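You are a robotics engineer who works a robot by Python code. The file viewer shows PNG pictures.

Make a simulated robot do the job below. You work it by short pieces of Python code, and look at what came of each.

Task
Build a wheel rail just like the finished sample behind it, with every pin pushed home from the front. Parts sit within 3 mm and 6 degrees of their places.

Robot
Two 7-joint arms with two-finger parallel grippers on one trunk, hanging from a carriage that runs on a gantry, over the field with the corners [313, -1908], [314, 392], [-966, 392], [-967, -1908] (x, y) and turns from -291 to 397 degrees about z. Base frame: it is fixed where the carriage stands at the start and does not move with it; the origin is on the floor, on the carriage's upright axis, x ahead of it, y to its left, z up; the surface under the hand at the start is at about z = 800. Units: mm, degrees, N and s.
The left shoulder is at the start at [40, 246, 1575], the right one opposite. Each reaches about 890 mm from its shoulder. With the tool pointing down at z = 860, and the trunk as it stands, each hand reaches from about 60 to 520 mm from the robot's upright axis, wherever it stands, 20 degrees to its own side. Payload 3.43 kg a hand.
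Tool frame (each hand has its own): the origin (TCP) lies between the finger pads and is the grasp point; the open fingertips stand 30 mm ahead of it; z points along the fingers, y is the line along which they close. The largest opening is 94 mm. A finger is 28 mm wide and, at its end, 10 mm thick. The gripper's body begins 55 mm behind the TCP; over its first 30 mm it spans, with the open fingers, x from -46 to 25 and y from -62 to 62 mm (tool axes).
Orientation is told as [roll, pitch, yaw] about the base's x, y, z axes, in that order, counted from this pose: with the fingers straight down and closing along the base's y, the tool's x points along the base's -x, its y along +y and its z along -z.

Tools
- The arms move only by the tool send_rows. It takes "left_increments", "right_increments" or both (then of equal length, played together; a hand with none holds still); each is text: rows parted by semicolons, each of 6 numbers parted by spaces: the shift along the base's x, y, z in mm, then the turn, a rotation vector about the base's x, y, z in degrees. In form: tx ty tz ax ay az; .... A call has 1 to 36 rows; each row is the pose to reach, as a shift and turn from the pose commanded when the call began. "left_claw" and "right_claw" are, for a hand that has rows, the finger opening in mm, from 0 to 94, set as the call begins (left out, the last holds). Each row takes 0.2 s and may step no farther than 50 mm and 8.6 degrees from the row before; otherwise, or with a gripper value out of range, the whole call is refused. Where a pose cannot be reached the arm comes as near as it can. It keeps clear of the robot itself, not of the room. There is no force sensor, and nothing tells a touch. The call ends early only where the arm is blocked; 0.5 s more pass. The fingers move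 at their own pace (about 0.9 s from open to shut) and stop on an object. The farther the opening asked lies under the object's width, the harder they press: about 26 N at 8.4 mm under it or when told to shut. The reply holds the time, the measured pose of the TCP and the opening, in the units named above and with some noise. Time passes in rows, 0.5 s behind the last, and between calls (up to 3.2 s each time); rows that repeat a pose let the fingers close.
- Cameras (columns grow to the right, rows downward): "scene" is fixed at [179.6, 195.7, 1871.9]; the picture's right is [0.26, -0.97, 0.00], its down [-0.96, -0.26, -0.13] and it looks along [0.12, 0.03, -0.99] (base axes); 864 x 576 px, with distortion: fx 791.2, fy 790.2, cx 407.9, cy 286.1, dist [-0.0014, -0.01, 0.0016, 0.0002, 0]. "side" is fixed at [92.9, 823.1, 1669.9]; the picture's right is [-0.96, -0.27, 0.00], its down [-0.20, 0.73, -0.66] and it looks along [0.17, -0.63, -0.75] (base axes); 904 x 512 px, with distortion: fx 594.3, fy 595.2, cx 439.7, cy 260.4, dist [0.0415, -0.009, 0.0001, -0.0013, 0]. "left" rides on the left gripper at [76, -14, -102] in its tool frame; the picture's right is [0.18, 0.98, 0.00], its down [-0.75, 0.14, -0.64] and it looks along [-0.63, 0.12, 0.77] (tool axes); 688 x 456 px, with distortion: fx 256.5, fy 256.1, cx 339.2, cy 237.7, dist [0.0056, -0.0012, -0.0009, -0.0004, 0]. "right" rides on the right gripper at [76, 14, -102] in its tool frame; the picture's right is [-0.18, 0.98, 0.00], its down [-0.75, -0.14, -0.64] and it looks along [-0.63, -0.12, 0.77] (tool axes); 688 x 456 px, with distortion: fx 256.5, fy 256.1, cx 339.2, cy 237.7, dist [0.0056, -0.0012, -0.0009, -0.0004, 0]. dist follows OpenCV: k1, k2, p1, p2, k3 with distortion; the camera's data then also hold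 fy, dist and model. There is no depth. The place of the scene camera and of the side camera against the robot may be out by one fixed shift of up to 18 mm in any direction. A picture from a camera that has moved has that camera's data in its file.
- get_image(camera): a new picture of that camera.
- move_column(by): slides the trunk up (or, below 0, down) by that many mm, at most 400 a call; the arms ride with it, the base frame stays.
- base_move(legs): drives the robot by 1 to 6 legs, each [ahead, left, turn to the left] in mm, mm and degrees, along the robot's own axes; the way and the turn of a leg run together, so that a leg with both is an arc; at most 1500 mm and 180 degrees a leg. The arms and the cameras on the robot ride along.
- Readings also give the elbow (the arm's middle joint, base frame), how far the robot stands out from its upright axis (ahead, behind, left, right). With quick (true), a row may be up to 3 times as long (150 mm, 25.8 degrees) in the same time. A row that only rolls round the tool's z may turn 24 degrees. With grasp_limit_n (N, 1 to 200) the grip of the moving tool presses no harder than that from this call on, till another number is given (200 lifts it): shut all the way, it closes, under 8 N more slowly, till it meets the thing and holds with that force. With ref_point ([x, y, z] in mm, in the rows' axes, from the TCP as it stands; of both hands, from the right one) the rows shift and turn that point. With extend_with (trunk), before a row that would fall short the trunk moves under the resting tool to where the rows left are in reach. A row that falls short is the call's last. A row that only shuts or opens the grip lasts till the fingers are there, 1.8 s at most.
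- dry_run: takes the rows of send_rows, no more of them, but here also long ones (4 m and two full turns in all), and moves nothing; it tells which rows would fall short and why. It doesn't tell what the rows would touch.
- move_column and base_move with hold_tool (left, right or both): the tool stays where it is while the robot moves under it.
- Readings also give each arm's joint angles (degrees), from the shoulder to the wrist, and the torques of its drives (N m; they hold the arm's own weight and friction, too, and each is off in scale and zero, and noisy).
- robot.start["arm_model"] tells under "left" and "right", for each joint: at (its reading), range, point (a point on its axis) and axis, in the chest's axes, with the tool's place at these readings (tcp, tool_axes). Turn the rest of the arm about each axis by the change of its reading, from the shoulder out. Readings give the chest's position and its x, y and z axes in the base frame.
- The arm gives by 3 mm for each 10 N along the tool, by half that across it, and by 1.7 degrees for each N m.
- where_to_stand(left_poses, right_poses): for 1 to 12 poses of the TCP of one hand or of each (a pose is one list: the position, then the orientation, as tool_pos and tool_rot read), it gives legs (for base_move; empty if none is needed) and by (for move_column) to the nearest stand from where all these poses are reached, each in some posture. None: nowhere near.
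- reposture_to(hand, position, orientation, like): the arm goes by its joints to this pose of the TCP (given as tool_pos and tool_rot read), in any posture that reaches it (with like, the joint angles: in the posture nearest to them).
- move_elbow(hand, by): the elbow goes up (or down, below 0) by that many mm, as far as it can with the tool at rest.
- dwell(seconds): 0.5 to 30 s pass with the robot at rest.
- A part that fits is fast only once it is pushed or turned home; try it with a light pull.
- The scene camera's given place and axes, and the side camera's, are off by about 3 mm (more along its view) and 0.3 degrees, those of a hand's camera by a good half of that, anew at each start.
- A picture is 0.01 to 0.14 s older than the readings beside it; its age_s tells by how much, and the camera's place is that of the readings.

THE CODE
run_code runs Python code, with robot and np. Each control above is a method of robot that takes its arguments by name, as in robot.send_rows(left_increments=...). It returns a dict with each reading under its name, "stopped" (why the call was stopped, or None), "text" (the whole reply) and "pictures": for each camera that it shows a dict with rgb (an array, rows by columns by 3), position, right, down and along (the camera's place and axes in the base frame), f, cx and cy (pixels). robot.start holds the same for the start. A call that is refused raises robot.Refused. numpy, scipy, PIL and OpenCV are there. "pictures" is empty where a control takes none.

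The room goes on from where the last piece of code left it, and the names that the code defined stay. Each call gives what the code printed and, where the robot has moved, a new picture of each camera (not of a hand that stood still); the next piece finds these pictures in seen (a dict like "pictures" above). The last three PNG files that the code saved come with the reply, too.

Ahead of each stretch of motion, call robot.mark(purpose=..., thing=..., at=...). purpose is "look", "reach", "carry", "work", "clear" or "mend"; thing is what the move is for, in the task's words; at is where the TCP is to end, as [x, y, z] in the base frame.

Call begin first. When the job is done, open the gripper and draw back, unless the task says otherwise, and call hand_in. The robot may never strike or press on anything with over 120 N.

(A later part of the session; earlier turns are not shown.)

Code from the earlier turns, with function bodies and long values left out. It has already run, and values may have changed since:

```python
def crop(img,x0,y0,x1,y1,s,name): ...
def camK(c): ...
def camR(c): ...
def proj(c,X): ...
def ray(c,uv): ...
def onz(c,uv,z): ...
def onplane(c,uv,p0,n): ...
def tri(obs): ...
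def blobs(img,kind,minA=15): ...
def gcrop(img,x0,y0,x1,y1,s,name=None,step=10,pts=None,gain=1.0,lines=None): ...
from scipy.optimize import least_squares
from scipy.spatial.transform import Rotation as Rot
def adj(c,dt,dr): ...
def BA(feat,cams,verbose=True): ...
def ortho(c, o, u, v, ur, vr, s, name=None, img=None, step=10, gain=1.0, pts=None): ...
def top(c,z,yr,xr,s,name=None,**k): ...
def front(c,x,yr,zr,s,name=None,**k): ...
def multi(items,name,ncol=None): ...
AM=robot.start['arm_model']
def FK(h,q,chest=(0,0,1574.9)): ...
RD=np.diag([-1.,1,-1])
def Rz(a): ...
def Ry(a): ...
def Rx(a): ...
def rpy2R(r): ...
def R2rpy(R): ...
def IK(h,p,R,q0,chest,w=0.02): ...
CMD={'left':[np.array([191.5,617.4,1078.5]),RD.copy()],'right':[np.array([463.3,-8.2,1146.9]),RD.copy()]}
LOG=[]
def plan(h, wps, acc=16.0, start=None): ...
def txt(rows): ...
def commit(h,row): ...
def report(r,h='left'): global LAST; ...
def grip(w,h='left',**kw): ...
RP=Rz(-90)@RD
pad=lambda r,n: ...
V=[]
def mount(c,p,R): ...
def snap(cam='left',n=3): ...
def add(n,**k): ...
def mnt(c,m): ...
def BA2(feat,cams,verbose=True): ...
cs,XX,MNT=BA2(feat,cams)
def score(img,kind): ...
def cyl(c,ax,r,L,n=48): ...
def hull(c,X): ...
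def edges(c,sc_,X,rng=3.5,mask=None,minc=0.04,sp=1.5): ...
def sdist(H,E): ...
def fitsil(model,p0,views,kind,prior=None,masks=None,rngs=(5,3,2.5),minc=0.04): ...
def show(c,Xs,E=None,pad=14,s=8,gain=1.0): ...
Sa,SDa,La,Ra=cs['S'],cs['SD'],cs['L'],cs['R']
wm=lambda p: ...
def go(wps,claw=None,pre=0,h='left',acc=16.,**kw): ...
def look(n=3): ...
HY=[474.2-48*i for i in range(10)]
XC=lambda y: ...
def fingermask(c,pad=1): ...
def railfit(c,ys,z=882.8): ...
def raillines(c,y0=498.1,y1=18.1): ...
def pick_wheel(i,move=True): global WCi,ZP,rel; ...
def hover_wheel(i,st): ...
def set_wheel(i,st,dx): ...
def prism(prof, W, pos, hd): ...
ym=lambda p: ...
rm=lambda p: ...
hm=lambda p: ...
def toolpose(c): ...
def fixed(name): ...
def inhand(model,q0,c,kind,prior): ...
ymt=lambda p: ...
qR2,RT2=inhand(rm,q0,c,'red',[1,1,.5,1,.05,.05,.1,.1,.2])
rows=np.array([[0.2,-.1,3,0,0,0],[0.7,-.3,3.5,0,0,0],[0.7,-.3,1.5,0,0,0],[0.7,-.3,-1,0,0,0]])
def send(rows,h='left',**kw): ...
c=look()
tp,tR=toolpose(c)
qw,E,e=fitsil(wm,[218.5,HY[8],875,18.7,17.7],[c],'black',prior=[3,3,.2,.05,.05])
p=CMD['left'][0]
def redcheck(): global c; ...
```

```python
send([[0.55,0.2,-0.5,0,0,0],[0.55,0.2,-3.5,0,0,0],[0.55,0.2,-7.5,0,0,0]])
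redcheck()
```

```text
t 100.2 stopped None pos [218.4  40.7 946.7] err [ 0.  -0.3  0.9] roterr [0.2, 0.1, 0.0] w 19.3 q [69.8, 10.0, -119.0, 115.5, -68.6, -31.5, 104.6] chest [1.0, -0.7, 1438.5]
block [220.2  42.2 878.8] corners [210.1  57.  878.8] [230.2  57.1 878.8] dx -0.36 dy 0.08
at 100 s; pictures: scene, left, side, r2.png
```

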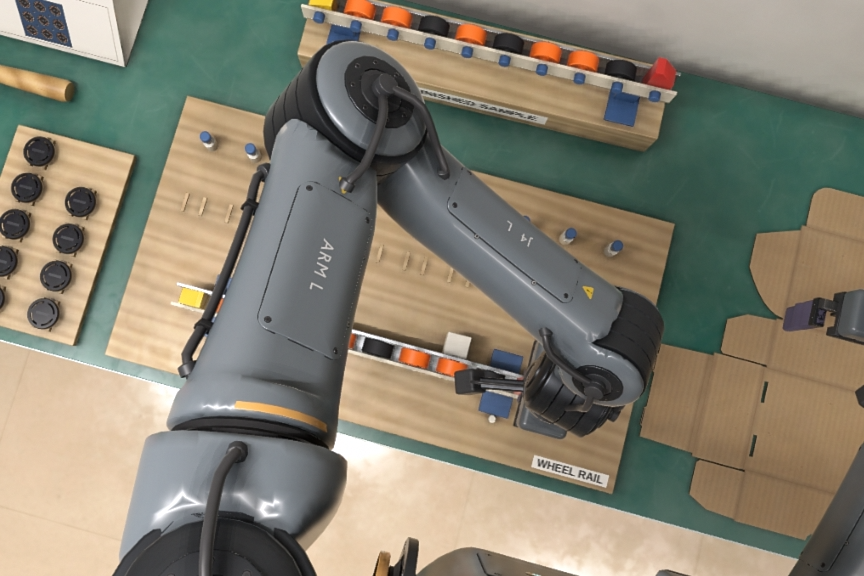

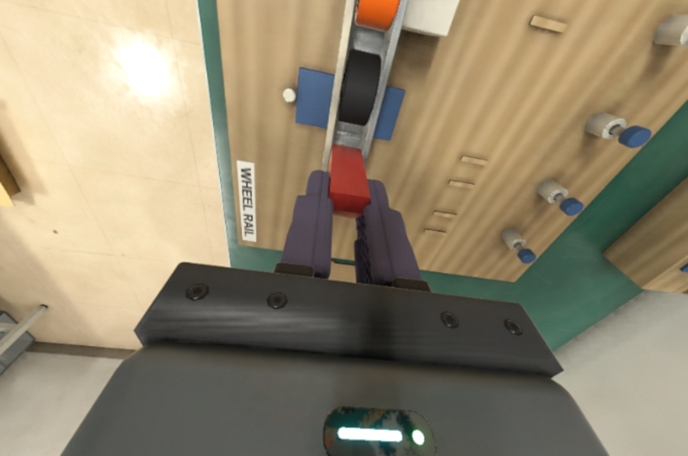

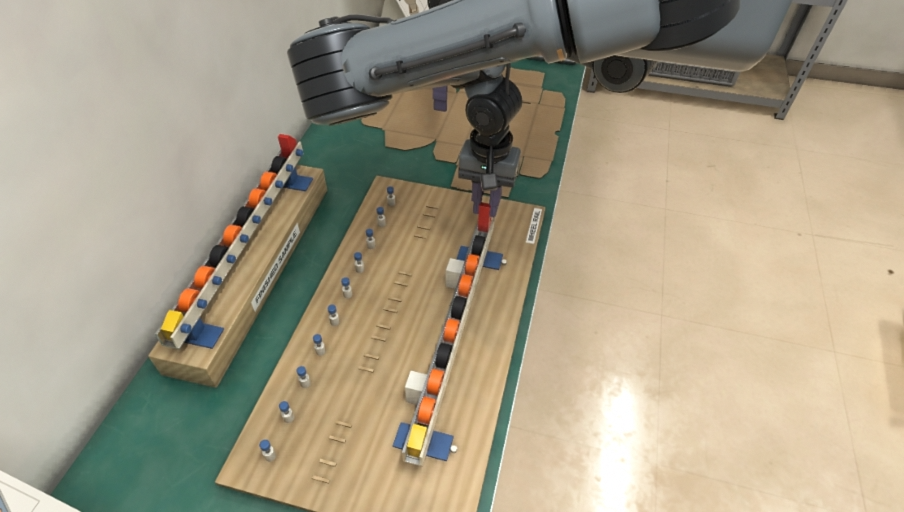

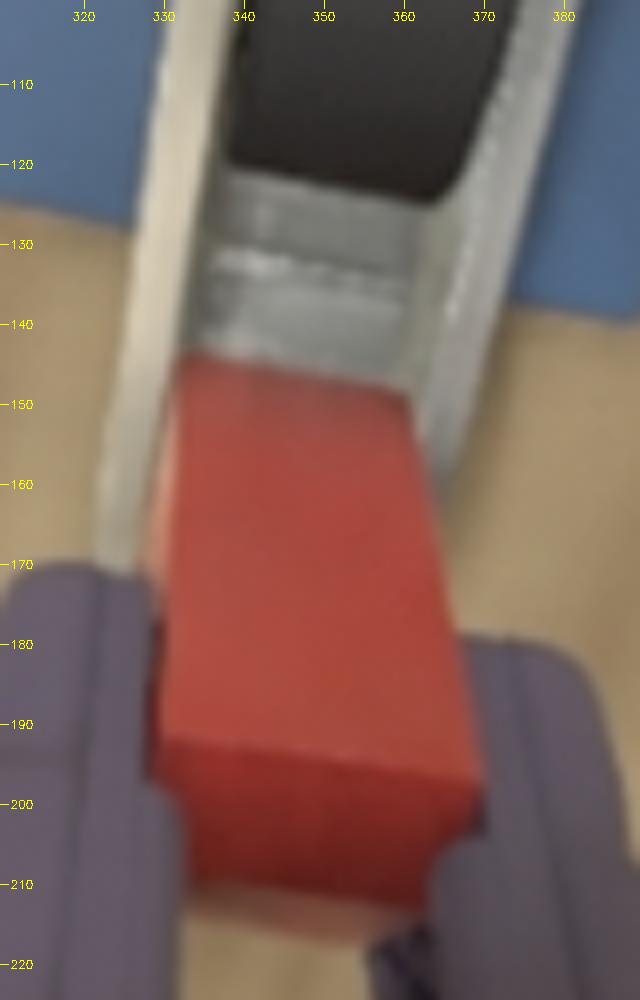

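```python
p=CMD['left'][0]
robot.mark(purpose='carry',thing='red end block',at=[p[0],p[1],921.3])
go([((p[0]-0.3,p[1]+0.1,921.3),None,0,7)])
redcheck(); CR4=c
```

```text
4 rows t 101.3 stopped None pos [217.3  40.8 922.9] err [-0.8 -0.3  1.6] roterr [0.2, 0.1, 0.0] w 19.3 q [67.3, 10.0, -120.5, 111.8, -65.5, -33.1, 100.6] chest [1.0, -0.7, 1438.7]
block [219.3  42.  853.6] corners [209.2  56.8 853.6] [229.3  56.8 853.6] dx -0.03 dy 0.57
at 101 s; pictures: scene, left, side, r2.png
```

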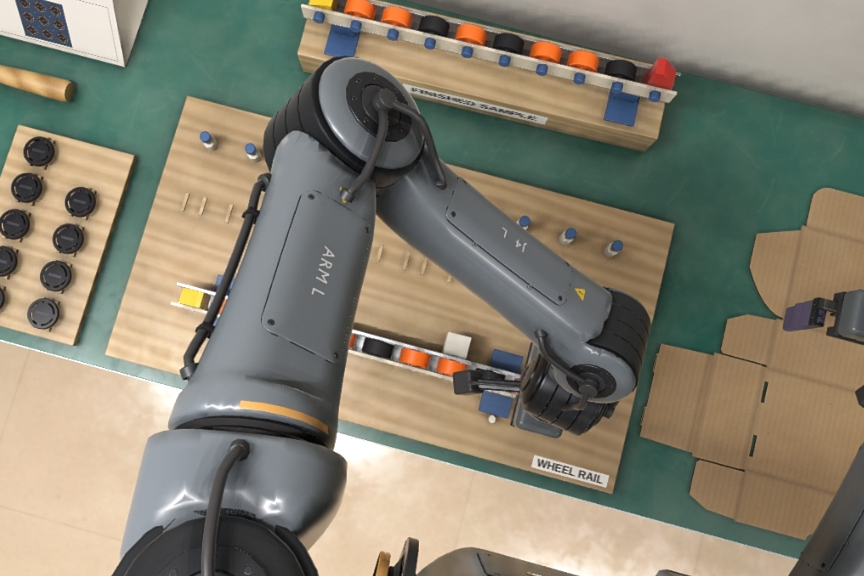

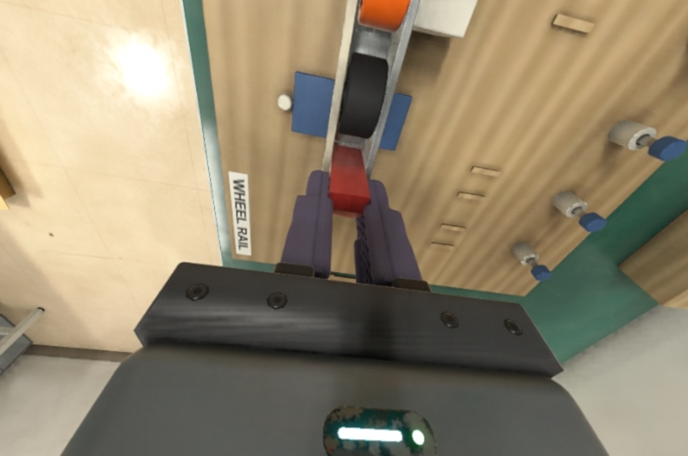

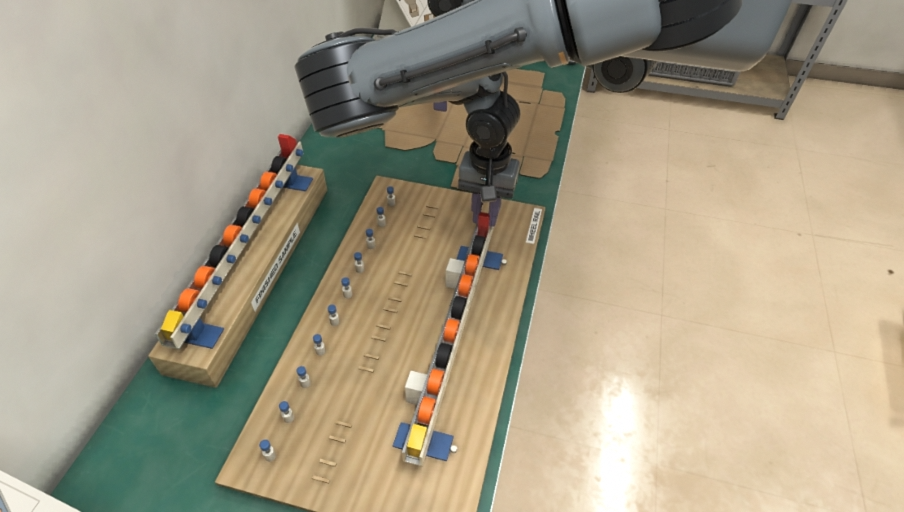

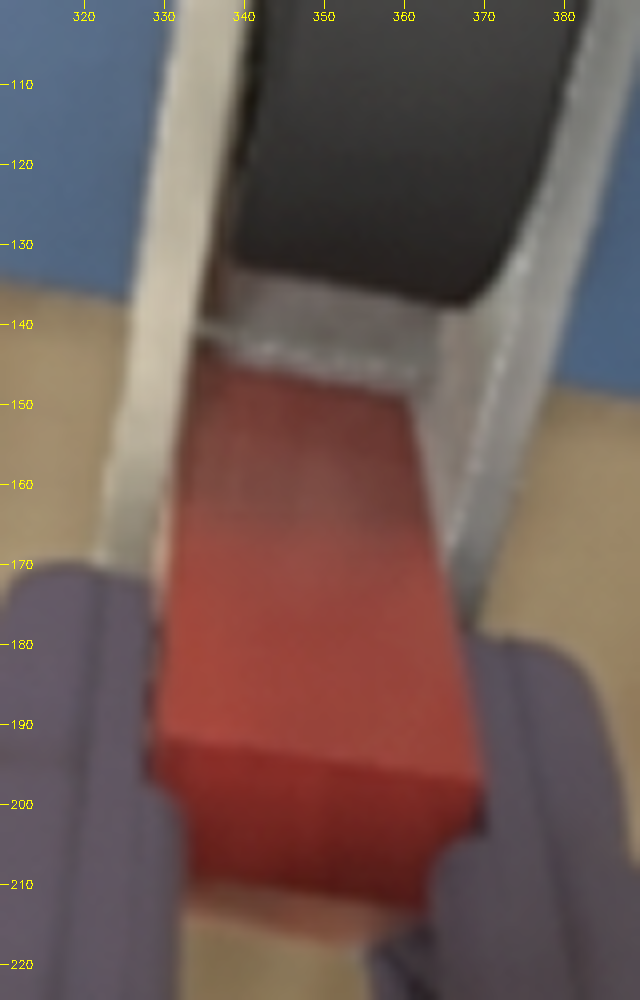

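```python
robot.mark(purpose='clear',thing='red end block',at=CMD['left'][0].tolist())
grip(32); c=look(); CR5=c
multi([gcrop(k['rgb'],310,120,390,230,6,gain=1.2) for k in(CR4,CR5)],'r2.png')
PIN=[np.array([429.4-1.1*i/9,528.0-62.07*i]) for i in range(10)]
RINS=Ry(-90)@RD
def chain(segs,start=None,acc=16.):
    # dry-run rows for several stretches, relative to the commanded pose
    p0,R0=CMD['left']; st=start or CMD['left']; out=[]
    for w in segs:
        rows=plan('left',w,acc,start=st)
        for r in rows:
            P=st[0]+r[:3]; R=Rot.from_rotvec(np.radians(r[3:])).as_matrix()@st[1]
            out.append(np.r_[P-p0,np.degrees(Rot.from_matrix(R@R0.T).as_rotvec())])
        st=[P,R]
    return np.array(out)
def pinpath(i,st):
    x,y=PIN[i]; Y=HY[st]
    return [((x,y,950),None,25,30),((300,(y+Y)/2,1000),Ry(-25)@RD,60,45),((135,Y,945),Ry(-75)@RD,40,45),((122,Y,875.5),RINS,10,40),((133,Y,875.5),None,0,10)]
p=CMD['left'][0]
segs=[[((p[0],p[1],975),None,20,30),((PIN[9][0],PIN[9][1],940),RD,30,45),((PIN[9][0],PIN[9][1],883),None,0,20)],pinpath(9,9)]
rows=chain(segs); print(len(rows))
k=np.unique(np.linspace(0,len(rows)-1,36).round().astype(int))
print(robot.dry_run(left_increments=txt(rows[k]))['text'])
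```

```text
t 102.1 stopped None pos [217.3  41.1 922.1] err [-0.8 -0.   0.8] roterr [0.2, 0.1, 0.0] w 32.2 q [67.2, 10.1, -120.6, 111.7, -65.4, -33.3, 100.4] chest [1.0, -0.7, 1438.5]
39
left hand would fall short: row 23, 24, 25, 26, 27, 28, 29, 30, 31, 32, 33, 34, 35, 36 (row 23: joint 5, 7 at its end (1 is at the shoulder); short by 14.0 mm and 2.0 degrees; another posture of the arm reaches the last pose; with extend_with the robot looks for a place from which the rows are in reach)
at 102 s; pictures: scene, left, side, r2.png
```

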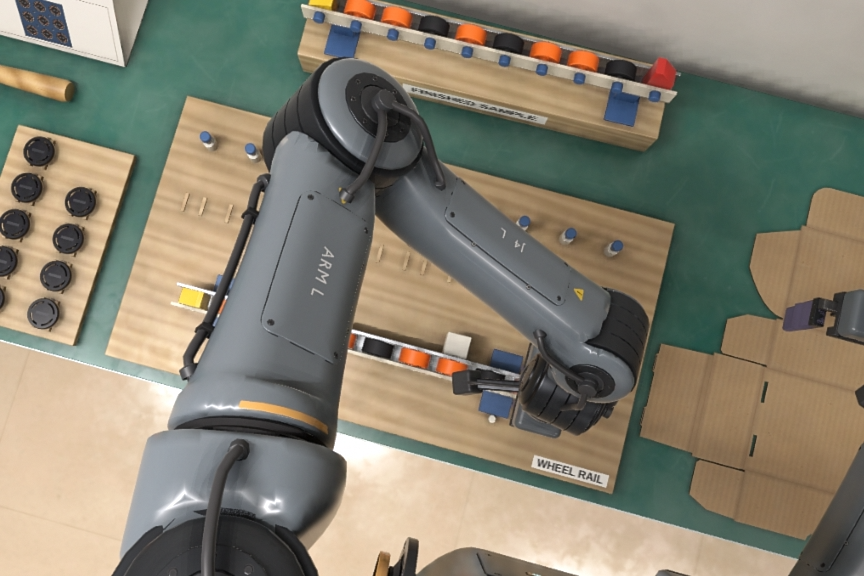

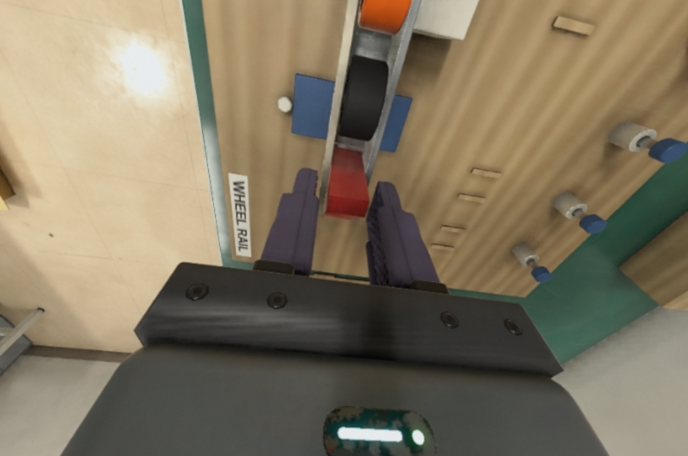

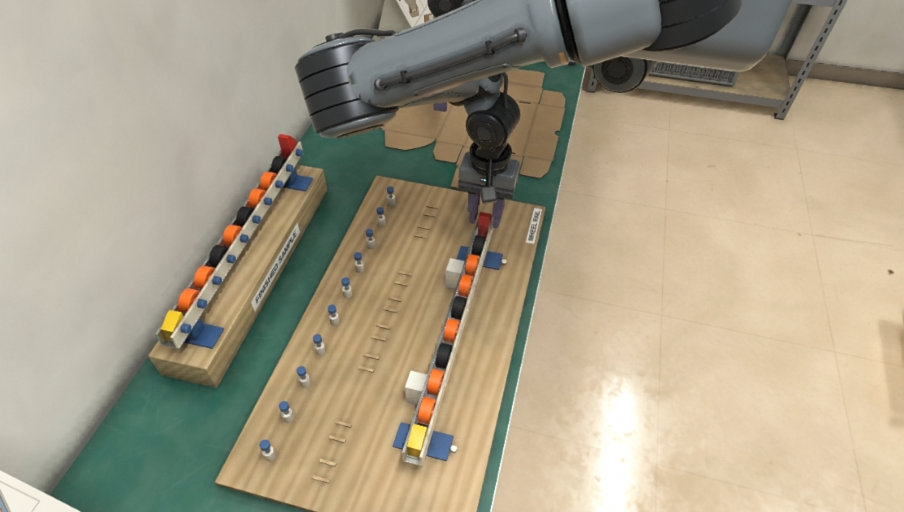

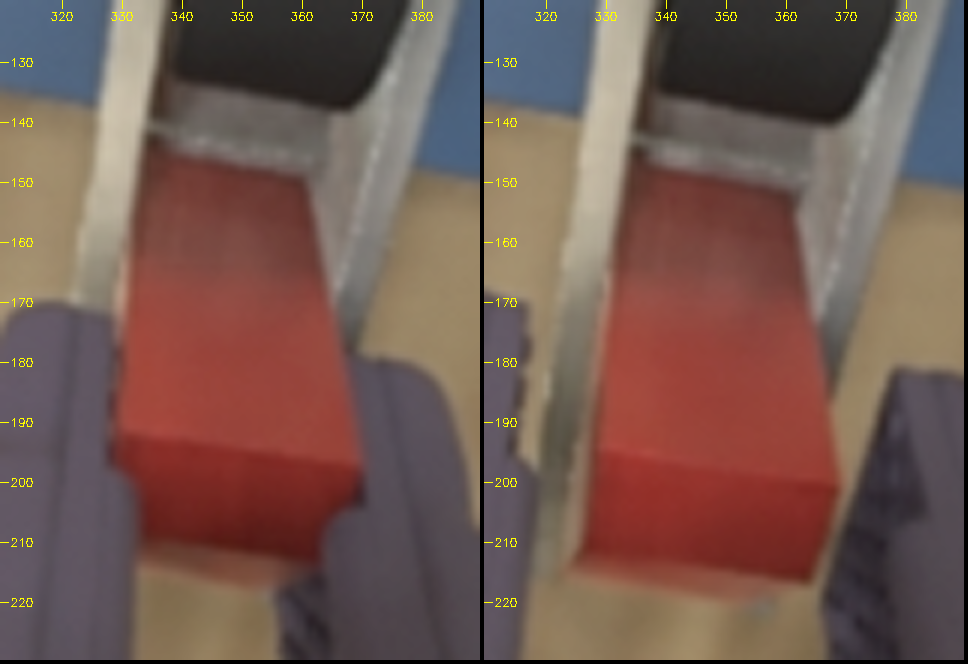

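```python
CH=np.array([0,0,1440.])
rg=np.array(AM['left']['range'])
def IK3(p,R,q3,q0,ch=CH):
    idx=[0,1,3,4,5,6]
    def f(v):
        q=np.zeros(7);q[idx]=v;q[2]=q3
        P,Q,_=FK('left',q,ch); return np.r_[P-p,Rot.from_matrix(Q@R.T).as_rotvec()*300]
    s=least_squares(f,np.clip(q0[idx],rg[idx,0]+1,rg[idx,1]-1),bounds=(rg[idx,0],rg[idx,1]),max_nfev=60)
    q=np.zeros(7);q[idx]=s.x;q[2]=q3
    return q,np.linalg.norm(s.fun)
rng_=np.random.default_rng(0)
def fam(p,R):
    p=np.array(p,float); print('pose',p)
    for q3 in range(-120,61,20):
        sols=[]
        for t in range(5):
            q0=np.array([rng_.uniform(-40,40),rng_.uniform(0,50),q3,90,rng_.uniform(-70,70),rng_.uniform(-90,60),rng_.uniform(-90,90)])
            q,e=IK3(p,R,q3,q0)
            if e<.5 and all(np.abs(q-s).max()>3 for s in sols): sols.append(q)
        for q in sols: print('   ',q.round(0),'elbow',FK('left',q,CH)[2][3].round(0))
fam((428,-30,950),RD); fam((133,42,875),RINS); fam((133,234,875),RINS)
```

```text
pose [428. -30. 950.]
    [  80.   -2. -120.   76.  -59.   -3.  170.] elbow [ 370.  206. 1365.]
    [  67.    2. -100.   72.  -73.  -18.  159.] elbow [ 352.  230. 1305.]
    [ 55.   3. -80.  69. -83. -35. 150.] elbow [ 323.  233. 1251.]
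    [ 13.  -7. -40.  83.  20. -98.  21.] elbow [ 139.  182. 1121.]
    [  14.  -14.  -20.   78.  -53. -100.   76.] elbow [ 147.  156. 1130.]
pose [133.  42. 875.]
    [-38.  -7. -40.  60.  60.  59.  24.] elbow [-145.  182. 1161.]
    [-46. -12. -20.  70.  13.  65. -10.] elbow [-178.  166. 1191.]
    [-46. -19.   0.  67. -32.  64. -43.] elbow [-170.  135. 1196.]
pose [133. 234. 875.]
    [-40.  16. -40.  70.  69.  48.  44.] elbow [-153.  318. 1169.]
    [-48.   8. -20.  78.  38.  58.  24.] elbow [-191.  285. 1193.]
    [-52.  -1.   0.  81.  -2.  61.  -3.] elbow [-206.  239. 1205.]
    [-48. -11.  20.  77. -42.  57. -28.] elbow [-188.  193. 1193.]
    [-39. -18.  40.  69. -71.  47. -48.] elbow [-150.  161. 1171.]
at 102 s; pictures: none, as the robot has not moved
```

```python
qn=np.array(LAST['left_joint angles'])
print(FK('left',qn,np.array(LAST['chest position']))[0])
def sweep(qa,qb):
    for t in np.linspace(0,1,11):
        q=qa+(qb-qa)*t; P,R,J=FK('left',q,CH)
        print('  ',round(t,1),'tip',(P+R@[0,0,30]).round(0),'cam',(P+R@[76,-14,-102]).round(0),'wrist',J[5].round(0),'elbow',J[3].round(0),'dir',R[:,2].round(2).tolist())
qa,e=IK3(np.array([217,41,985.]),RP,-117,qn);print(qa,e)
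for tgt,q3 in [((428,-30,940),-39),((428,-30,960),-39)]:
    qb,e=IK3(np.array(tgt,float),RD,q3,np.array([13,-7,-40,83,20,-95,21.]));print(qb,e); sweep(qa,qb)
```

```text
[219.8  40.7 921.4]
[  74.2    9.4 -117.   121.4  -72.3  -28.5  111.3] 7.172571738573891e-13
[ 12.7  -7.8 -39.   81.7  17.6 -96.7  22.1] 1.8087724269200074e-13
   0.0 tip [217.  41. 955.] cam [ 203.  117. 1087.] wrist [ 217.   41. 1175.] elbow [ 362.  274. 1334.] dir [-0.0, 0.0, -1.0]
   0.1 tip [219. -68. 971.] cam [ 201.   40. 1077.] wrist [ 213.   -9. 1183.] elbow [ 351.  262. 1304.] dir [0.03, -0.27, -0.96]
   0.2 tip [ 238. -160. 1007.] cam [ 207.  -31. 1084.] wrist [ 216.  -53. 1198.] elbow [ 337.  251. 1274.] dir [0.1, -0.48, -0.87]
   0.3 tip [ 275. -225. 1050.] cam [ 224.  -90. 1100.] wrist [ 228.  -90. 1217.] elbow [ 320.  240. 1247.] dir [0.21, -0.61, -0.76]
   0.4 tip [ 328. -260. 1088.] cam [ 252. -131. 1120.] wrist [ 251. -117. 1236.] elbow [ 300.  230. 1222.] dir [0.35, -0.65, -0.67]
   0.5 tip [ 388. -263. 1109.] cam [ 286. -152. 1134.] wrist [ 281. -132. 1250.] elbow [ 278.  220. 1198.] dir [0.48, -0.6, -0.64]
   0.6 tip [ 444. -239. 1107.] cam [ 322. -153. 1138.] wrist [ 318. -134. 1254.] elbow [ 253.  211. 1177.] dir [0.57, -0.48, -0.67]
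   0.7 tip [ 483. -194. 1080.] cam [ 350. -137. 1129.] wrist [ 357. -123. 1245.] elbow [ 227.  203. 1159.] dir [0.57, -0.32, -0.75]
   0.8 tip [ 497. -138. 1031.] cam [ 367. -111. 1107.] wrist [ 392. -101. 1221.] elbow [ 198.  195. 1143.] dir [0.47, -0.17, -0.86]
   0.9 tip [478. -81. 971.] cam [ 367.  -78. 1077.] wrist [ 418.  -69. 1182.] elbow [ 168.  188. 1130.] dir [0.27, -0.05, -0.96]
   1.0 tip [428. -30. 910.] cam [ 352.  -44. 1042.] wrist [ 428.  -30. 1130.] elbow [ 137.  181. 1120.] dir [-0.0, -0.0, -1.0]
[ 13.1  -7.4 -39.   84.8  15.3 -99.9  24.4] 2.6619258808372524e-13
   0.0 tip [217.  41. 955.] cam [ 203.  117. 1087.] wrist [ 217.   41. 1175.] elbow [ 362.  274. 1334.] dir [-0.0, 0.0, -1.0]
   0.1 tip [218. -67. 972.] cam [ 200.   41. 1078.] wrist [ 212.   -8. 1184.] elbow [ 351.  262. 1304.] dir [0.03, -0.27, -0.96]
   0.2 tip [ 237. -158. 1008.] cam [ 205.  -29. 1085.] wrist [ 214.  -52. 1200.] elbow [ 337.  251. 1275.] dir [0.1, -0.48, -0.87]
   0.3 tip [ 273. -222. 1052.] cam [ 221.  -87. 1103.] wrist [ 225.  -88. 1220.] elbow [ 321.  241. 1248.] dir [0.22, -0.61, -0.76]
   0.4 tip [ 325. -256. 1092.] cam [ 248. -128. 1123.] wrist [ 246. -114. 1240.] elbow [ 301.  231. 1222.] dir [0.36, -0.65, -0.67]
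   0.5 tip [ 384. -260. 1115.] cam [ 281. -149. 1140.] wrist [ 275. -129. 1255.] elbow [ 279.  222. 1199.] dir [0.49, -0.59, -0.64]
   0.6 tip [ 438. -236. 1115.] cam [ 315. -150. 1146.] wrist [ 311. -132. 1262.] elbow [ 255.  213. 1178.] dir [0.58, -0.47, -0.67]
   0.7 tip [ 477. -191. 1090.] cam [ 344. -135. 1139.] wrist [ 350. -122. 1256.] elbow [ 228.  205. 1160.] dir [0.58, -0.32, -0.75]
   0.8 tip [ 491. -136. 1045.] cam [ 361. -109. 1121.] wrist [ 386. -100. 1235.] elbow [ 200.  197. 1144.] dir [0.48, -0.16, -0.86]
   0.9 tip [475. -80. 988.] cam [ 364.  -77. 1094.] wrist [ 414.  -69. 1199.] elbow [ 170.  190. 1131.] dir [0.28, -0.05, -0.96]
   1.0 tip [428. -30. 930.] cam [ 352.  -44. 1062.] wrist [ 428.  -30. 1150.] elbow [ 139.  183. 1121.] dir [-0.0, -0.0, -1.0]
at 102 s; pictures: none, as the robot has not moved
```

```python
rg0=rg.copy()
def selfmo(p,R,q0,ch=CH):
    global rg
    rg=rg0.copy(); rg[4]=[-120,120]; rg[6]=[-270,270]; p=np.array(p,float); q=np.array(q0,float)
    q,e=IK3(p,R,q[2],q,ch); print('pose',p,e); 
    def J(q):
        P,Q,_=FK('left',q,ch); out=[]
        for i in range(7):
            d=np.zeros(7);d[i]=1e-3; P2,Q2,_=FK('left',q+d,ch); out.append(np.r_[P2-P,Rot.from_matrix(Q2@Q.T).as_rotvec()*300]/1e-3)
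        return np.array(out).T
    prev=None
    for k in range(70):
        n=np.linalg.svd(J(q))[2][-1]
        if prev is None: n=n*np.sign(n[2])
        elif n@prev<0: n=-n
        prev=n; q=q+n*4
        for it in range(2):
            P,Q,_=FK('left',q,ch); q=q-np.linalg.pinv(J(q))@np.r_[P-p,Rot.from_matrix(Q@R.T).as_rotvec()*300]
        if k%6==0: print('   ',q.round(0),FK('left',q,ch)[2][3].round(0))
    rg=rg0.copy()
selfmo((217,41,965),RP,qa)
selfmo((429,528,930),RD,[68,54,-105,60,-55,5,95])
```

```text
pose [217.  41. 965.] 6.27503372705731e-13
    [  69.   11. -115.  118.  -74.  -32.  107.] [ 350.  285. 1304.]
    [  56.   16. -102.  116.  -87.  -38.  103.] [ 314.  309. 1248.]
    [  43.   17.  -88.  115. -100.  -45.  101.] [ 269.  315. 1198.]
    [  31.   15.  -75.  113. -114.  -52.  101.] [ 221.  304. 1158.]
    [  21.   10.  -63.  110. -130.  -59.  105.] [ 175.  279. 1129.]
    [  14.    4.  -56.  108. -147.  -64.  114.] [ 137.  246. 1114.]
    [   8.   -1.  -51.  106. -165.  -67.  127.] [ 108.  215. 1108.]
    [   3.   -6.  -49.  106. -183.  -68.  142.] [  81.  190. 1107.]
    [  -2.  -10.  -46.  106. -201.  -66.  156.] [  50.  167. 1109.]
    [  -9.  -15.  -43.  108. -219.  -63.  168.] [  13.  140. 1118.]
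    [ -17.  -22.  -37.  111. -237.  -57.  175.] [ -26.  103. 1139.]
    [ -25.  -32.  -30.  114. -253.  -49.  178.] [ -55.   53. 1177.]
pose [429. 528. 930.] 4.829611725518595e-13
    [  66.   64. -102.   73.  -55.   -1.  100.] [ 197.  538. 1362.]
    [ 54.  64. -83.  71. -60.  -6.  94.] [ 183.  538. 1340.]
    [ 42.  63. -65.  70. -66. -12.  89.] [ 171.  535. 1317.]
    [ 32.  60. -46.  68. -71. -20.  84.] [ 160.  528. 1291.]
    [ 24.  55. -28.  66. -76. -29.  78.] [ 151.  514. 1262.]
    [ 19.  48. -11.  63. -82. -41.  72.] [ 146.  493. 1231.]
    [ 17.  40.   5.  61. -86. -54.  65.] [ 147.  465. 1203.]
    [ 18.  32.  20.  60. -89. -69.  58.] [ 154.  433. 1180.]
    [ 19.  24.  35.  60. -88. -83.  47.] [ 164.  398. 1162.]
    [ 19.  17.  44.  65. -78. -92.  32.] [ 166.  366. 1148.]
    [ 17.  13.  45.  71. -63. -94.  16.] [ 158.  344. 1136.]
    [ 15.  10.  44.  75. -45. -95.   0.] [ 149.  329. 1128.]
at 102 s; pictures: none, as the robot has not moved
```

```python
def dry(segs,n=36):
    rows=chain(segs); k=np.unique(np.linspace(0,len(rows)-1,n).round().astype(int))
    t=robot.dry_run(left_increments=txt(rows[k]))['text']
    import re
    m=re.search(r'\(row (\d+)',t)
    if m: t+=' @ '+str((CMD['left'][0]+rows[k][int(m.group(1))-1][:3]).round(0))
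    return len(rows),t
def slerp(Ra,Rb,t): return Rot.from_rotvec(t*Rot.from_matrix(Rb@Ra.T).as_rotvec()).as_matrix()@Ra
p=CMD['left'][0]
for yaw in(-90,-45):
  for nm,(f1,f2) in{'early':(.6,.95),'mid':(.4,.8)}.items():
    Rp=Rz(yaw)@RD; x,y=PIN[9]; Y=HY[9]
    segs=[[((p[0],p[1],975),None,20,30),((x,y,940),Rp,30,45),((x,y,883),None,0,20)],
      [((x,y,950),None,20,30),((330,(y+Y)/2,1000),slerp(Rp,RINS,f1),60,45),((140,Y,1000),slerp(Rp,RINS,f2),50,45),((122,Y,875.5),RINS,10,40),((133,Y,875.5),None,0,10)]]
    print(yaw,nm,dry(segs))
```

```text
-90 early (38, 'every row is in reach')
-90 mid (37, 'left hand would fall short: row 28, 29, 30, 31, 32, 33, 34, 35, 36 (row 28: joint 3, 6 at its end (1 is at the shoulder); short by 23.0 mm and 6.0 degrees; another posture of the arm reaches the last pose; with extend_with the robot looks for a place from which the rows are in reach) @ [ 187.   33. 1000.]')
-45 early (36, 'left hand would fall short: row 28, 29, 30, 31, 32, 33, 34, 35, 36 (row 28: joint 6 at its end (1 is at the shoulder); short by 27.0 mm and 5.0 degrees; another posture of the arm reaches the last pose; with extend_with the robot looks for a place from which the rows are in reach) @ [ 235.   24. 1000.]')
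-45 mid (34, 'left hand would fall short: row 27, 28, 29, 30, 31, 32, 33, 34 (row 27: joint 6 at its end (1 is at the shoulder); short by 33.0 mm and 6.0 degrees; another posture of the arm reaches the last pose; with extend_with the robot looks for a place from which the rows are in reach) @ [ 183.   34. 1000.]')
at 102 s; pictures: scene, side
```

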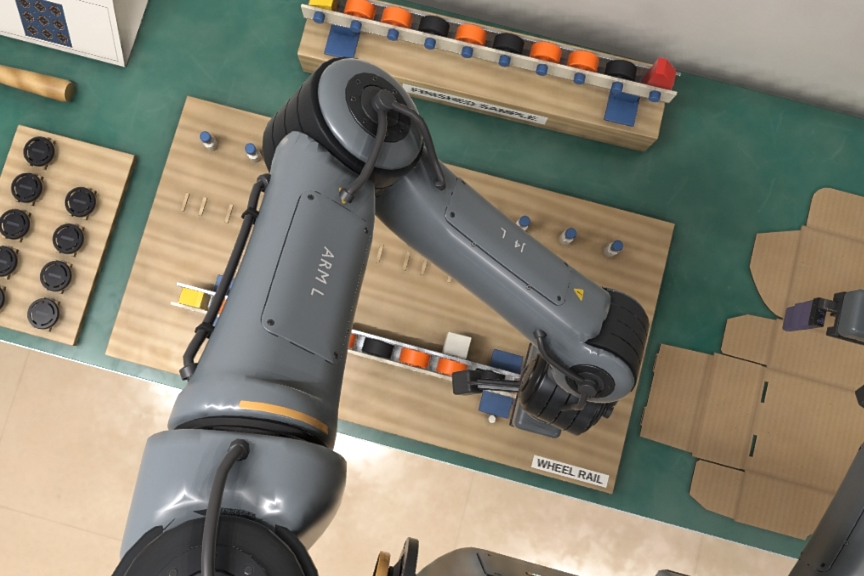

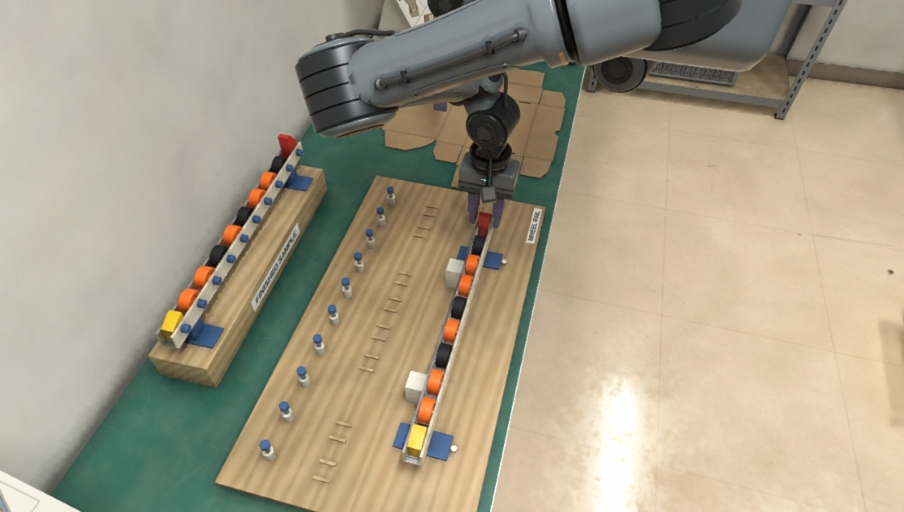

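```python
qa,e=IK3(np.array([428,-30,975.]),RP,-108,np.array([66,0,-108,70,-68,-15,80.]));print(qa,e)
for tgt,R,q3 in [((110,42,960),RINS,-25),((130,42,1000),Ry(-70)@RD,-30)]:
    qb,e=IK3(np.array(tgt,float),R,q3,np.array([-46,-12,-20,85,13,50,-10.]));print(qb,e); sweep(qa,qb)
Rm=slerp(RP,RINS,.5); qm,e=IK3(np.array([330,10,1010.]),Rm,-108,np.array([50,0,-108,90,-50,30,60.])); print(qm,e)
selfmo((330,10,1010),Rm,qm)
```

```text
[  75.7    1.8 -108.    77.8  -69.1  -10.1   76.4] 3.6283027566654545e-13
[-60.9  -8.3 -25.   90.9  10.2  58.9 -17. ] 3.5011190191585293e-13
   0.0 tip [428. -30. 945.] cam [ 414.   46. 1077.] wrist [ 428.  -30. 1165.] elbow [ 367.  227. 1347.] dir [0.0, 0.0, -1.0]
   0.1 tip [ 298. -139.  928.] cam [ 330.  -25. 1025.] wrist [ 365.  -72. 1126.] elbow [ 337.  220. 1277.] dir [-0.31, -0.31, -0.9]
   0.2 tip [ 196. -233.  967.] cam [ 250.  -95. 1006.] wrist [ 309. -105. 1106.] elbow [ 293.  214. 1215.] dir [-0.51, -0.58, -0.63]
   0.3 tip [ 142. -301. 1038.] cam [ 188. -158. 1013.] wrist [ 264. -128. 1096.] elbow [ 236.  208. 1164.] dir [-0.56, -0.79, -0.26]
   0.4 tip [ 139. -338. 1110.] cam [ 153. -207. 1033.] wrist [ 231. -139. 1088.] elbow [ 169.  203. 1128.] dir [-0.42, -0.9, 0.1]
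   0.5 tip [ 176. -340. 1157.] cam [ 146. -236. 1049.] wrist [ 204. -138. 1075.] elbow [  96.  198. 1108.] dir [-0.13, -0.92, 0.37]
   0.6 tip [ 227. -307. 1163.] cam [ 156. -239. 1046.] wrist [ 177. -124. 1053.] elbow [  20.  194. 1104.] dir [0.23, -0.84, 0.5]
   0.7 tip [ 265. -245. 1127.] cam [ 165. -211. 1016.] wrist [ 140.  -97. 1022.] elbow [ -55.  191. 1118.] dir [0.57, -0.67, 0.48]
   0.8 tip [ 267. -159. 1066.] cam [ 151. -154.  967.] wrist [ 86. -59. 990.] elbow [-125.  188. 1148.] dir [0.82, -0.45, 0.34]
   0.9 tip [ 224.  -60. 1002.] cam [ 99. -72. 914.] wrist [ 12. -12. 965.] elbow [-187.  186. 1194.] dir [0.96, -0.22, 0.17]
   1.0 tip [140.  42. 960.] cam [  8.  28. 884.] wrist [-80.  42. 960.] elbow [-237.  184. 1253.] dir [1.0, 0.0, -0.0]
[-66.   -6.6 -30.  108.7  16.6  30.  -18.5] 31.81308251643547
   0.0 tip [428. -30. 945.] cam [ 414.   46. 1077.] wrist [ 428.  -30. 1165.] elbow [ 367.  227. 1347.] dir [0.0, 0.0, -1.0]
   0.1 tip [ 292. -140.  924.] cam [ 322.  -26. 1022.] wrist [ 354.  -73. 1125.] elbow [ 336.  221. 1274.] dir [-0.28, -0.3, -0.91]
   0.2 tip [ 182. -234.  963.] cam [ 234.  -96. 1005.] wrist [ 287. -107. 1109.] elbow [ 289.  216. 1210.] dir [-0.47, -0.58, -0.67]
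   0.3 tip [ 120. -305. 1037.] cam [ 165. -159. 1019.] wrist [ 234. -131. 1110.] elbow [ 228.  211. 1159.] dir [-0.52, -0.79, -0.33]
   0.4 tip [ 112. -345. 1116.] cam [ 127. -208. 1049.] wrist [ 198. -142. 1115.] elbow [ 157.  207. 1123.] dir [-0.39, -0.92, 0.0]
   0.5 tip [ 148. -352. 1172.] cam [ 120. -236. 1075.] wrist [ 174. -140. 1116.] elbow [  80.  203. 1105.] dir [-0.12, -0.96, 0.25]
   0.6 tip [ 206. -324. 1186.] cam [ 134. -238. 1082.] wrist [ 155. -125. 1107.] elbow [   0.  200. 1105.] dir [0.23, -0.9, 0.36]
   0.7 tip [ 257. -264. 1156.] cam [ 150. -209. 1061.] wrist [ 131.  -97. 1087.] elbow [ -77.  197. 1124.] dir [0.57, -0.76, 0.31]
   0.8 tip [ 275. -177. 1093.] cam [ 145. -151. 1016.] wrist [  93.  -57. 1063.] elbow [-148.  195. 1161.] dir [0.83, -0.54, 0.14]
   0.9 tip [ 248.  -71. 1021.] cam [105. -68. 966.] wrist [  38.   -8. 1041.] elbow [-208.  193. 1213.] dir [0.95, -0.29, -0.09]
   1.0 tip [175.  44. 967.] cam [ 26.  32. 935.] wrist [ -34.   47. 1034.] elbow [-255.  192. 1279.] dir [0.95, -0.01, -0.3]
[  35.    32.8 -108.   121.6   55.1  -61.     2. ] 3.3952388837628863e-13
pose [ 330.   10. 1010.] 3.3952388837628863e-13
    [  33.   33. -105.  122.   55.  -60.    0.] [ 195.  406. 1183.]
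    [ 18.  33. -90. 122.  50. -57. -10.] [ 134.  406. 1155.]
    [  4.  30. -75. 122.  45. -53. -19.] [  70.  391. 1134.]
    [ -9.  24. -60. 123.  38. -50. -29.] [   4.  360. 1121.]
    [-21.  15. -47. 123.  30. -47. -39.] [ -60.  310. 1121.]
    [-31.   2. -36. 123.  21. -44. -50.] [-113.  242. 1136.]
    [-39. -12. -27. 124.  12. -43. -61.] [-145.  163. 1167.]
    [-46. -27. -19. 124.   1. -42. -72.] [-151.   82. 1211.]
    [-51. -43. -12. 124.  -9. -42. -83.] [-129.    9. 1265.]
    [-56. -60.  -5. 124. -19. -44. -94.] [ -80.  -49. 1320.]
    [ -58.  -77.    3.  123.  -29.  -46. -106.] [ -11.  -83. 1372.]
    [ -50.  -87.   18.  123.  -35.  -48. -113.] [  38.  -92. 1399.]
at 102 s; pictures: none, as the robot has not moved
```

```python
S4,SD4=fixed('scene'),fixed('side'); c=look(1)
def box(c,a,b,z0,z1):
    Rc=camR(c).T
    return np.array([c['position']+Rc@[x,y,z] for x in(-a,a) for y in(-b,b) for z in(z0,z1)])
def showbox(f,c,s,pad=25):
    B=box(c,14,14,-26,0); u=proj(f,B); pts=proj(f,c['position'])
    ed=[(0,1),(2,3),(4,5),(6,7),(0,2),(1,3),(4,6),(5,7),(0,4),(1,5),(2,6),(3,7)]
    x0,y0=np.maximum(u.min(0).astype(int)-pad,0);x1,y1=u.max(0).astype(int)+pad
    return [gcrop(f['rgb'],x0,y0,x1,y1,s,lines=[u[list(e)] for e in ed],pts=pts,gain=1.6),gcrop(f['rgb'],x0,y0,x1,y1,s,gain=1.6)]
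multi(showbox(S4,c,6,16)+showbox(SD4,c,8,14)+showbox(cs['S'],cs['R'],5,18)+showbox(cs['SD'],cs['L'],5,18),'r3.png',4)
cv=mnt(V[4],MNT)
for z in(800,803,806): print(z,onz(cv,(195.5,0),z),onz(cv,(228,262),z),onz(Sa,(500,484),z),onz(SDa,(520,380),z),onz(cs['V1'],(0,33),z))
```

```text
800 [102.  497.6 800. ] [ 99.9 229.4 800. ] [ 90.6  34.3 800. ] [ 96.7 297.4 800. ] [ 99.6 560.3 800. ]
803 [103.2 497.7 803. ] [101.2 232.7 803. ] [ 90.9  34.7 803. ] [ 96.6 299.2 803. ] [102.7 560.9 803. ]
806 [104.5 497.8 806. ] [102.5 236.  806. ] [ 91.1  35.1 806. ] [ 96.6 301.  806. ] [105.7 561.6 806. ]
at 102 s; pictures: r3.png
```

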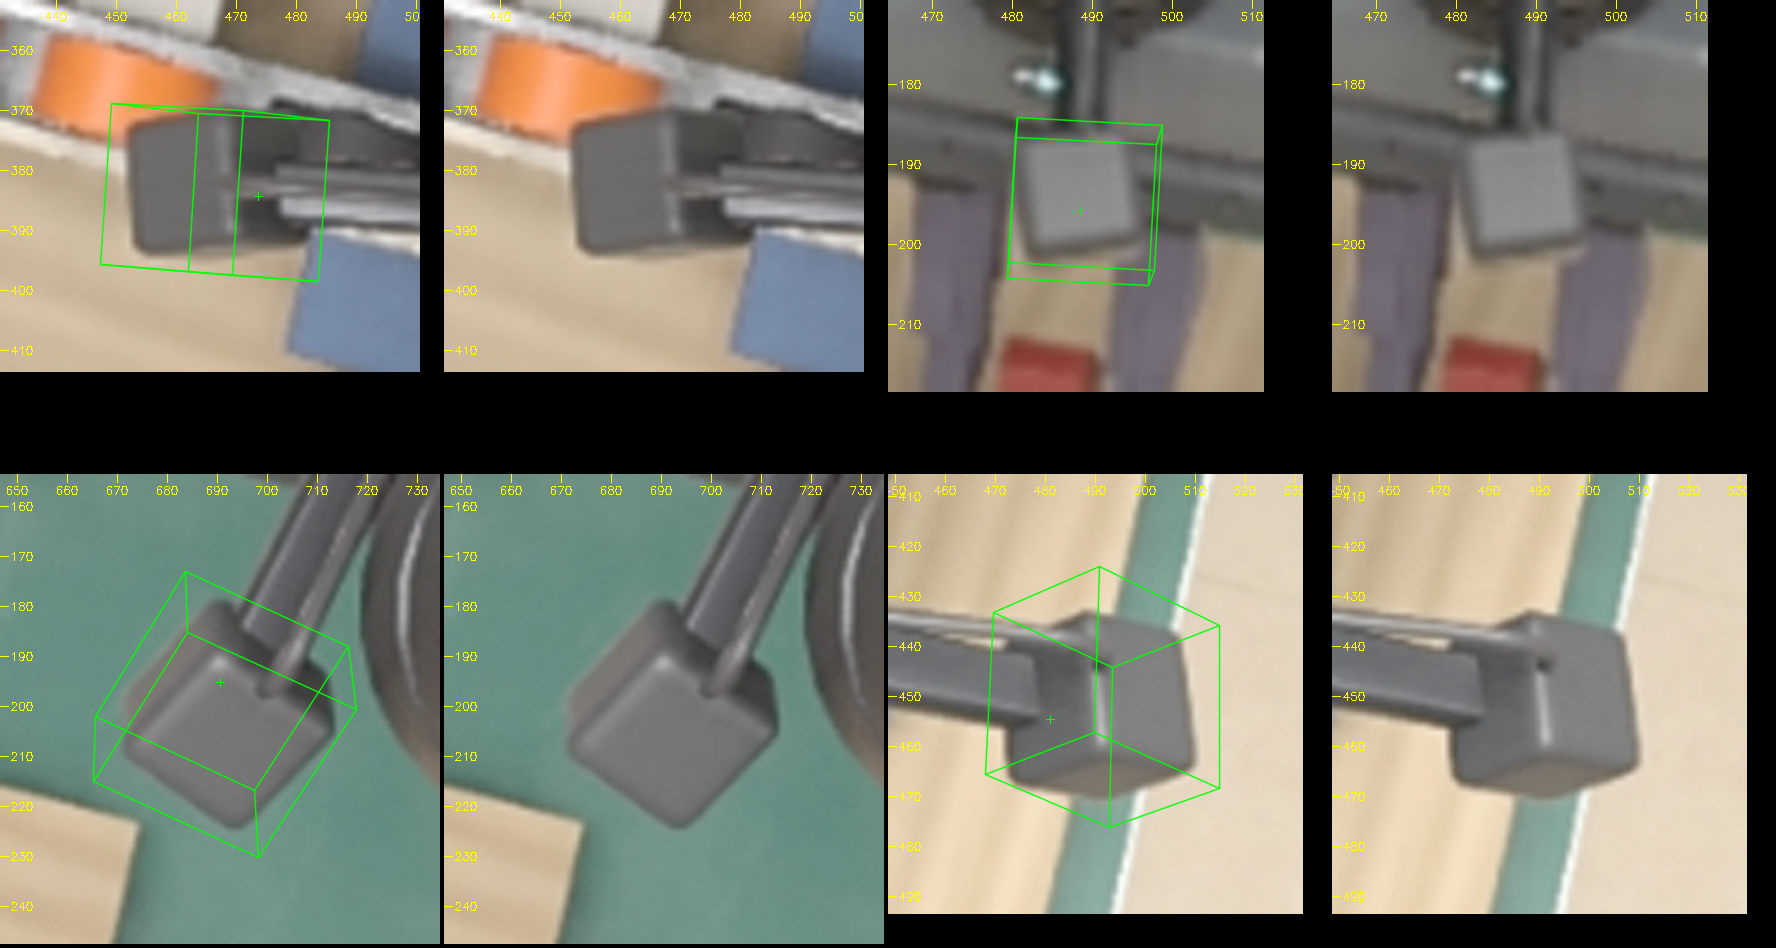

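```python
for ch in[(-90,0,1440.),(-90,0,1460.)]:
    print(ch)
    selfmo((428,-30,905),RP,[66,0,-100,45,-55,-15,76],np.array(ch))
selfmo((429,528,905),RP,[66,40,-100,45,-55,-15,20],np.array((-90,0,1440.)))
for ch in[(-90,0,1440.)]:
  for P,R in[((428,-30,883),RD),((429,246,883),RD),((429,528,883),RD),((250,234,975),Ry(-35)@RD),((140,234,935),Ry(-65)@RD),((120,234,880),RINS),((171,42,875),RINS),((171,474,875),RINS)]:
    q,e=IK('left',np.array(P,float),R,np.array([0,0,0,80,0,-60,0.]),np.array(ch),w=.5); print(P,q,round(e,1))
```

```text
(-90, 0, 1440.0)
pose [428. -30. 905.] 3.8282150366794566e-13
    [ 63. -12. -97.  30. -66. -12.  41.] [ 239.  147. 1289.]
    [ 59. -11. -81.  28. -68. -26.  32.] [ 233.  152. 1275.]
    [ 54. -10. -66.  29. -67. -41.  22.] [ 225.  161. 1258.]
    [ 49.  -9. -51.  33. -64. -55.  13.] [ 211.  169. 1236.]
    [ 42.  -9. -38.  38. -58. -68.   1.] [ 191.  173. 1211.]
    [ 36. -10. -30.  45. -47. -77. -14.] [ 166.  170. 1188.]
    [ 31. -12. -27.  50. -32. -82. -30.] [ 144.  165. 1172.]
    [ 28. -13. -26.  54. -15. -84. -46.] [ 128.  157. 1164.]
    [ 26. -15. -27.  54.   3. -84. -62.] [ 119.  147. 1162.]
    [ 26. -17. -27.  53.  20. -83. -78.] [ 116.  132. 1166.]
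    [ 27. -21. -25.  49.  36. -81. -95.] [ 119.  113. 1176.]
    [  30.  -26.  -18.   43.   50.  -75. -110.] [ 126.   91. 1194.]
(-90, 0, 1460.0)
pose [428. -30. 905.] 1.201866826230584e-12
    [ 61. -17. -97.  19. -64. -10.  35.] [ 223.  119. 1301.]
    [ 58. -15. -81.  19. -64. -25.  25.] [ 223.  129. 1294.]
    [ 54. -12. -66.  22. -62. -39.  16.] [ 220.  146. 1278.]
    [ 48. -10. -51.  28. -58. -53.   7.] [ 208.  161. 1256.]
    [ 42. -10. -39.  35. -51. -65.  -5.] [ 189.  169. 1230.]
    [ 36. -11. -31.  42. -39. -74. -20.] [ 164.  168. 1208.]
    [ 31. -12. -28.  47. -24. -78. -36.] [ 143.  161. 1193.]
    [ 28. -14. -27.  49.  -8. -80. -53.] [ 128.  151. 1186.]
    [ 27. -16. -26.  49.  10. -80. -69.] [ 121.  138. 1187.]
    [ 27. -20. -24.  46.  26. -78. -85.] [ 120.  119. 1194.]
    [  29.  -24.  -18.   41.   41.  -73. -101.] [ 126.   98. 1209.]
    [  33.  -29.   -8.   34.   51.  -65. -115.] [ 137.   78. 1231.]
pose [429. 528. 905.] 3.16739504251232e-13
    [ 63.  42. -97.  35. -59.   8.  -3.] [ 191.  450. 1313.]
    [ 58.  41. -80.  30. -64.  -2. -14.] [ 188.  444. 1299.]
    [ 54.  40. -62.  26. -66. -14. -23.] [ 184.  441. 1288.]
    [ 50.  39. -45.  25. -67. -27. -31.] [ 177.  440. 1277.]
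    [ 45.  37. -27.  27. -66. -40. -39.] [ 166.  440. 1263.]
    [ 40.  35. -10.  30. -64. -52. -48.] [ 153.  436. 1244.]
    [ 35.  31.   6.  35. -59. -64. -58.] [ 140.  425. 1221.]
    [ 31.  26.  18.  41. -49. -74. -71.] [ 128.  405. 1198.]
    [ 28.  22.  24.  47. -36. -80. -86.] [ 121.  383. 1179.]
    [  27.   18.   27.   52.  -20.  -83. -102.] [ 119.  363. 1169.]
    [  27.   15.   27.   53.   -2.  -84. -119.] [ 122.  349. 1165.]
    [  29.   13.   26.   52.   15.  -83. -135.] [ 131.  339. 1167.]
(428, -30, 883) [ 27.  -17.2 -25.5  48.2  13.3 -79.5  17.2] 0.1
(429, 246, 883) [ 15.3  -0.   -0.   71.9  -0.  -87.3   0. ] 0.0
(429, 528, 883) [ 27.8  17.9  25.4  46.6 -13.6 -78.9 -17.3] 0.1
(250, 234, 975) [-35.3   1.7  -4.3 127.9   6.5 -57.5  -2.5] 0.0
(140, 234, 935) [-58.    0.3  -2.5 115.8   2.3   7.2  -0.9] 0.1
(120, 234, 880) [-45.8  -0.5  -1.5  84.5   1.1  51.3  -0.6] 0.1
(171, 42, 875) [-35.2 -13.1 -18.2  72.2  12.3  51.6 -11.4] 0.1
(171, 474, 875) [-34.1  15.3  19.2  69.4 -12.6  53.   13. ] 0.1
at 102 s; pictures: none, as the robot has not moved
```

```python
def visible(c,X,m=14):
    Xc=camR(c)@(X-c['position']); 
    if Xc[2]<60: return False
    u,v=proj(c,X)[0]
    return m<u<688-m and m<v<250 and not(240<u<450 and v>150)
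rays=[[] for i in range(10)]
for k,c0 in enumerate(V):
    c=mnt(c0,MNT)
    for i in range(10):
        X=np.r_[PIN[i],855.5]
        if visible(c,X,25) and np.linalg.norm(X-c['position'])<300:
            try:
                q,E,e=fitsil(hm,[*PIN[i],859.6,6.68,8.5],[c],'blue',prior=[8,8,8,.01,.01],rngs=(6,3))
            except Exception as ex: continue
            if e<.3 and len(E[0])>25:
                d=q[:3]-c['position']; rays[i].append((k,c['position'],d/np.linalg.norm(d)))
PZ=[]
for i in range(10):
    A=np.zeros((3,3));b=np.zeros(3)
    for k,o,d in rays[i]:
        Mx=np.eye(3)-np.outer(d,d);A+=Mx;b+=Mx@o
    X=np.linalg.solve(A,b); print(i,len(rays[i]),X,'sd',np.round(np.sqrt(np.diag(np.linalg.inv(A)))*.9,2).tolist(),PIN[i]); PZ.append(X)
dd=[]
for (r,pc,Rc_) in LOG:
    for c0 in V:
        if 'cmd' in c0 and np.allclose(c0['cmd'][0],pc): dd.append(np.r_[toolpose(mnt(c0,MNT))[0]-pc,np.array(r['left_tool_pos'])-pc]); break
print(np.round(np.mean(dd,0),2).tolist(),np.round(np.std(dd,0),2).tolist())
```

```text
0 5 [428.5 528.4 860.4] sd [0.84, 0.49, 1.06] [429.4 528. ]
1 8 [427.6 466.6 861. ] sd [0.71, 0.41, 0.74] [429.3 465.9]
2 7 [427.4 404.6 860.4] sd [0.68, 0.47, 0.69] [429.2 403.9]
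3 5 [427.5 343.2 860.3] sd [0.83, 0.58, 0.86] [429.  341.8]
4 4 [427.9 281.5 860.5] sd [1.83, 0.83, 1.67] [428.9 279.7]
5 6 [427.7 219.5 861. ] sd [1.63, 0.65, 1.38] [428.8 217.6]
6 6 [427.2 157.9 861.7] sd [1.72, 0.71, 1.37] [428.7 155.6]
7 6 [427.9  94.1 861.2] sd [0.87, 0.4, 0.94] [428.5  93.5]
8 6 [426.   33.6 862.8] sd [1.61, 0.79, 1.49] [428.4  31.4]
9 3 [428.7 -30.2 858.6] sd [0.72, 0.97, 1.43] [428.3 -30.6]
[0.21, 0.33, 1.02, 0.12, 0.05, 0.55] [1.02, 0.71, 1.36, 0.97, 0.82, 1.07]
at 102 s; pictures: none, as the robot has not moved
```

```python
PIN=[np.array([428.7-0.6*i/9,528.3-62.05*i]) for i in range(10)]
p=CMD['left'][0]; x,y=PIN[9]
robot.mark(purpose='reach',thing='pin',at=[x,y,884])
go([((p[0],p[1],978),None,20,30),((x,y,945),RD,25,45),((x,y,920),None,0,20)],claw=30)
r=robot.base_move(legs=[[-90,0,0]],hold_tool='left'); report(r); print(r['text'])
```

```text
18 rows t 106.1 stopped None pos [428.6 -29.1 918.9] err [ 0.5  1.1 -1.1] roterr [-0.1, 0.1, -0.2] w 30.6 q [65.0, 1.2, -101.6, 67.7, -69.1, -18.4, 155.4] chest [0.9, -0.6, 1438.8]
t 108.6 stopped None pos [430.4 -30.1 920.7] err [2.3 0.1 0.7] roterr [-0.1, 0.1, -0.4] w 30.6 q [66.7, -9.9, -102.8, 36.7, -66.6, -6.9, 137.4] chest [-89.1, 0.1, 1440.2]
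time: 108.6
left_tool_pos: [430.4, -30.1, 920.7]
left_tool_rot: [-0.1, 0.1, -0.4]
left_width: 30.6
left_joint angles: [66.7, -9.9, -102.8, 36.7, -66.6, -6.9, 137.4]
left_joint torques: [23.08, -3.54, 5.27, 1.05, 0.01, -0.06, -0.05]
left_elbow: [251.5, 158.6, 1304.3]
right_tool_pos: [291.2, -289.8, 945.6]
right_tool_rot: [0.0, 0.0, -0.2]
right_width: 94.0
right_joint angles: [-6.6, -6.3, 15.4, 108.5, -22.5, -101.2, 6.1]
right_joint torques: [7.94, 0.48, -0.82, 8.39, 0.21, -0.06, 0.12]
right_elbow: [-58.2, -217.4, 1101.7]
trunk travel left (down, up): [-592.0, 189.0]
robot x, y, heading: [-89.8, 4.0, -0.4]
stands out: [586.0, 94.0, 312.0, 351.0]
chest position: [-89.1, 0.1, 1440.2]
chest axes: [[1.0, -0.0016, 0.0002], [0.0016, 1.0, 0.0], [-0.0002, 0.0, 1.0]]
at 109 s; pictures: scene, right, left, side
```

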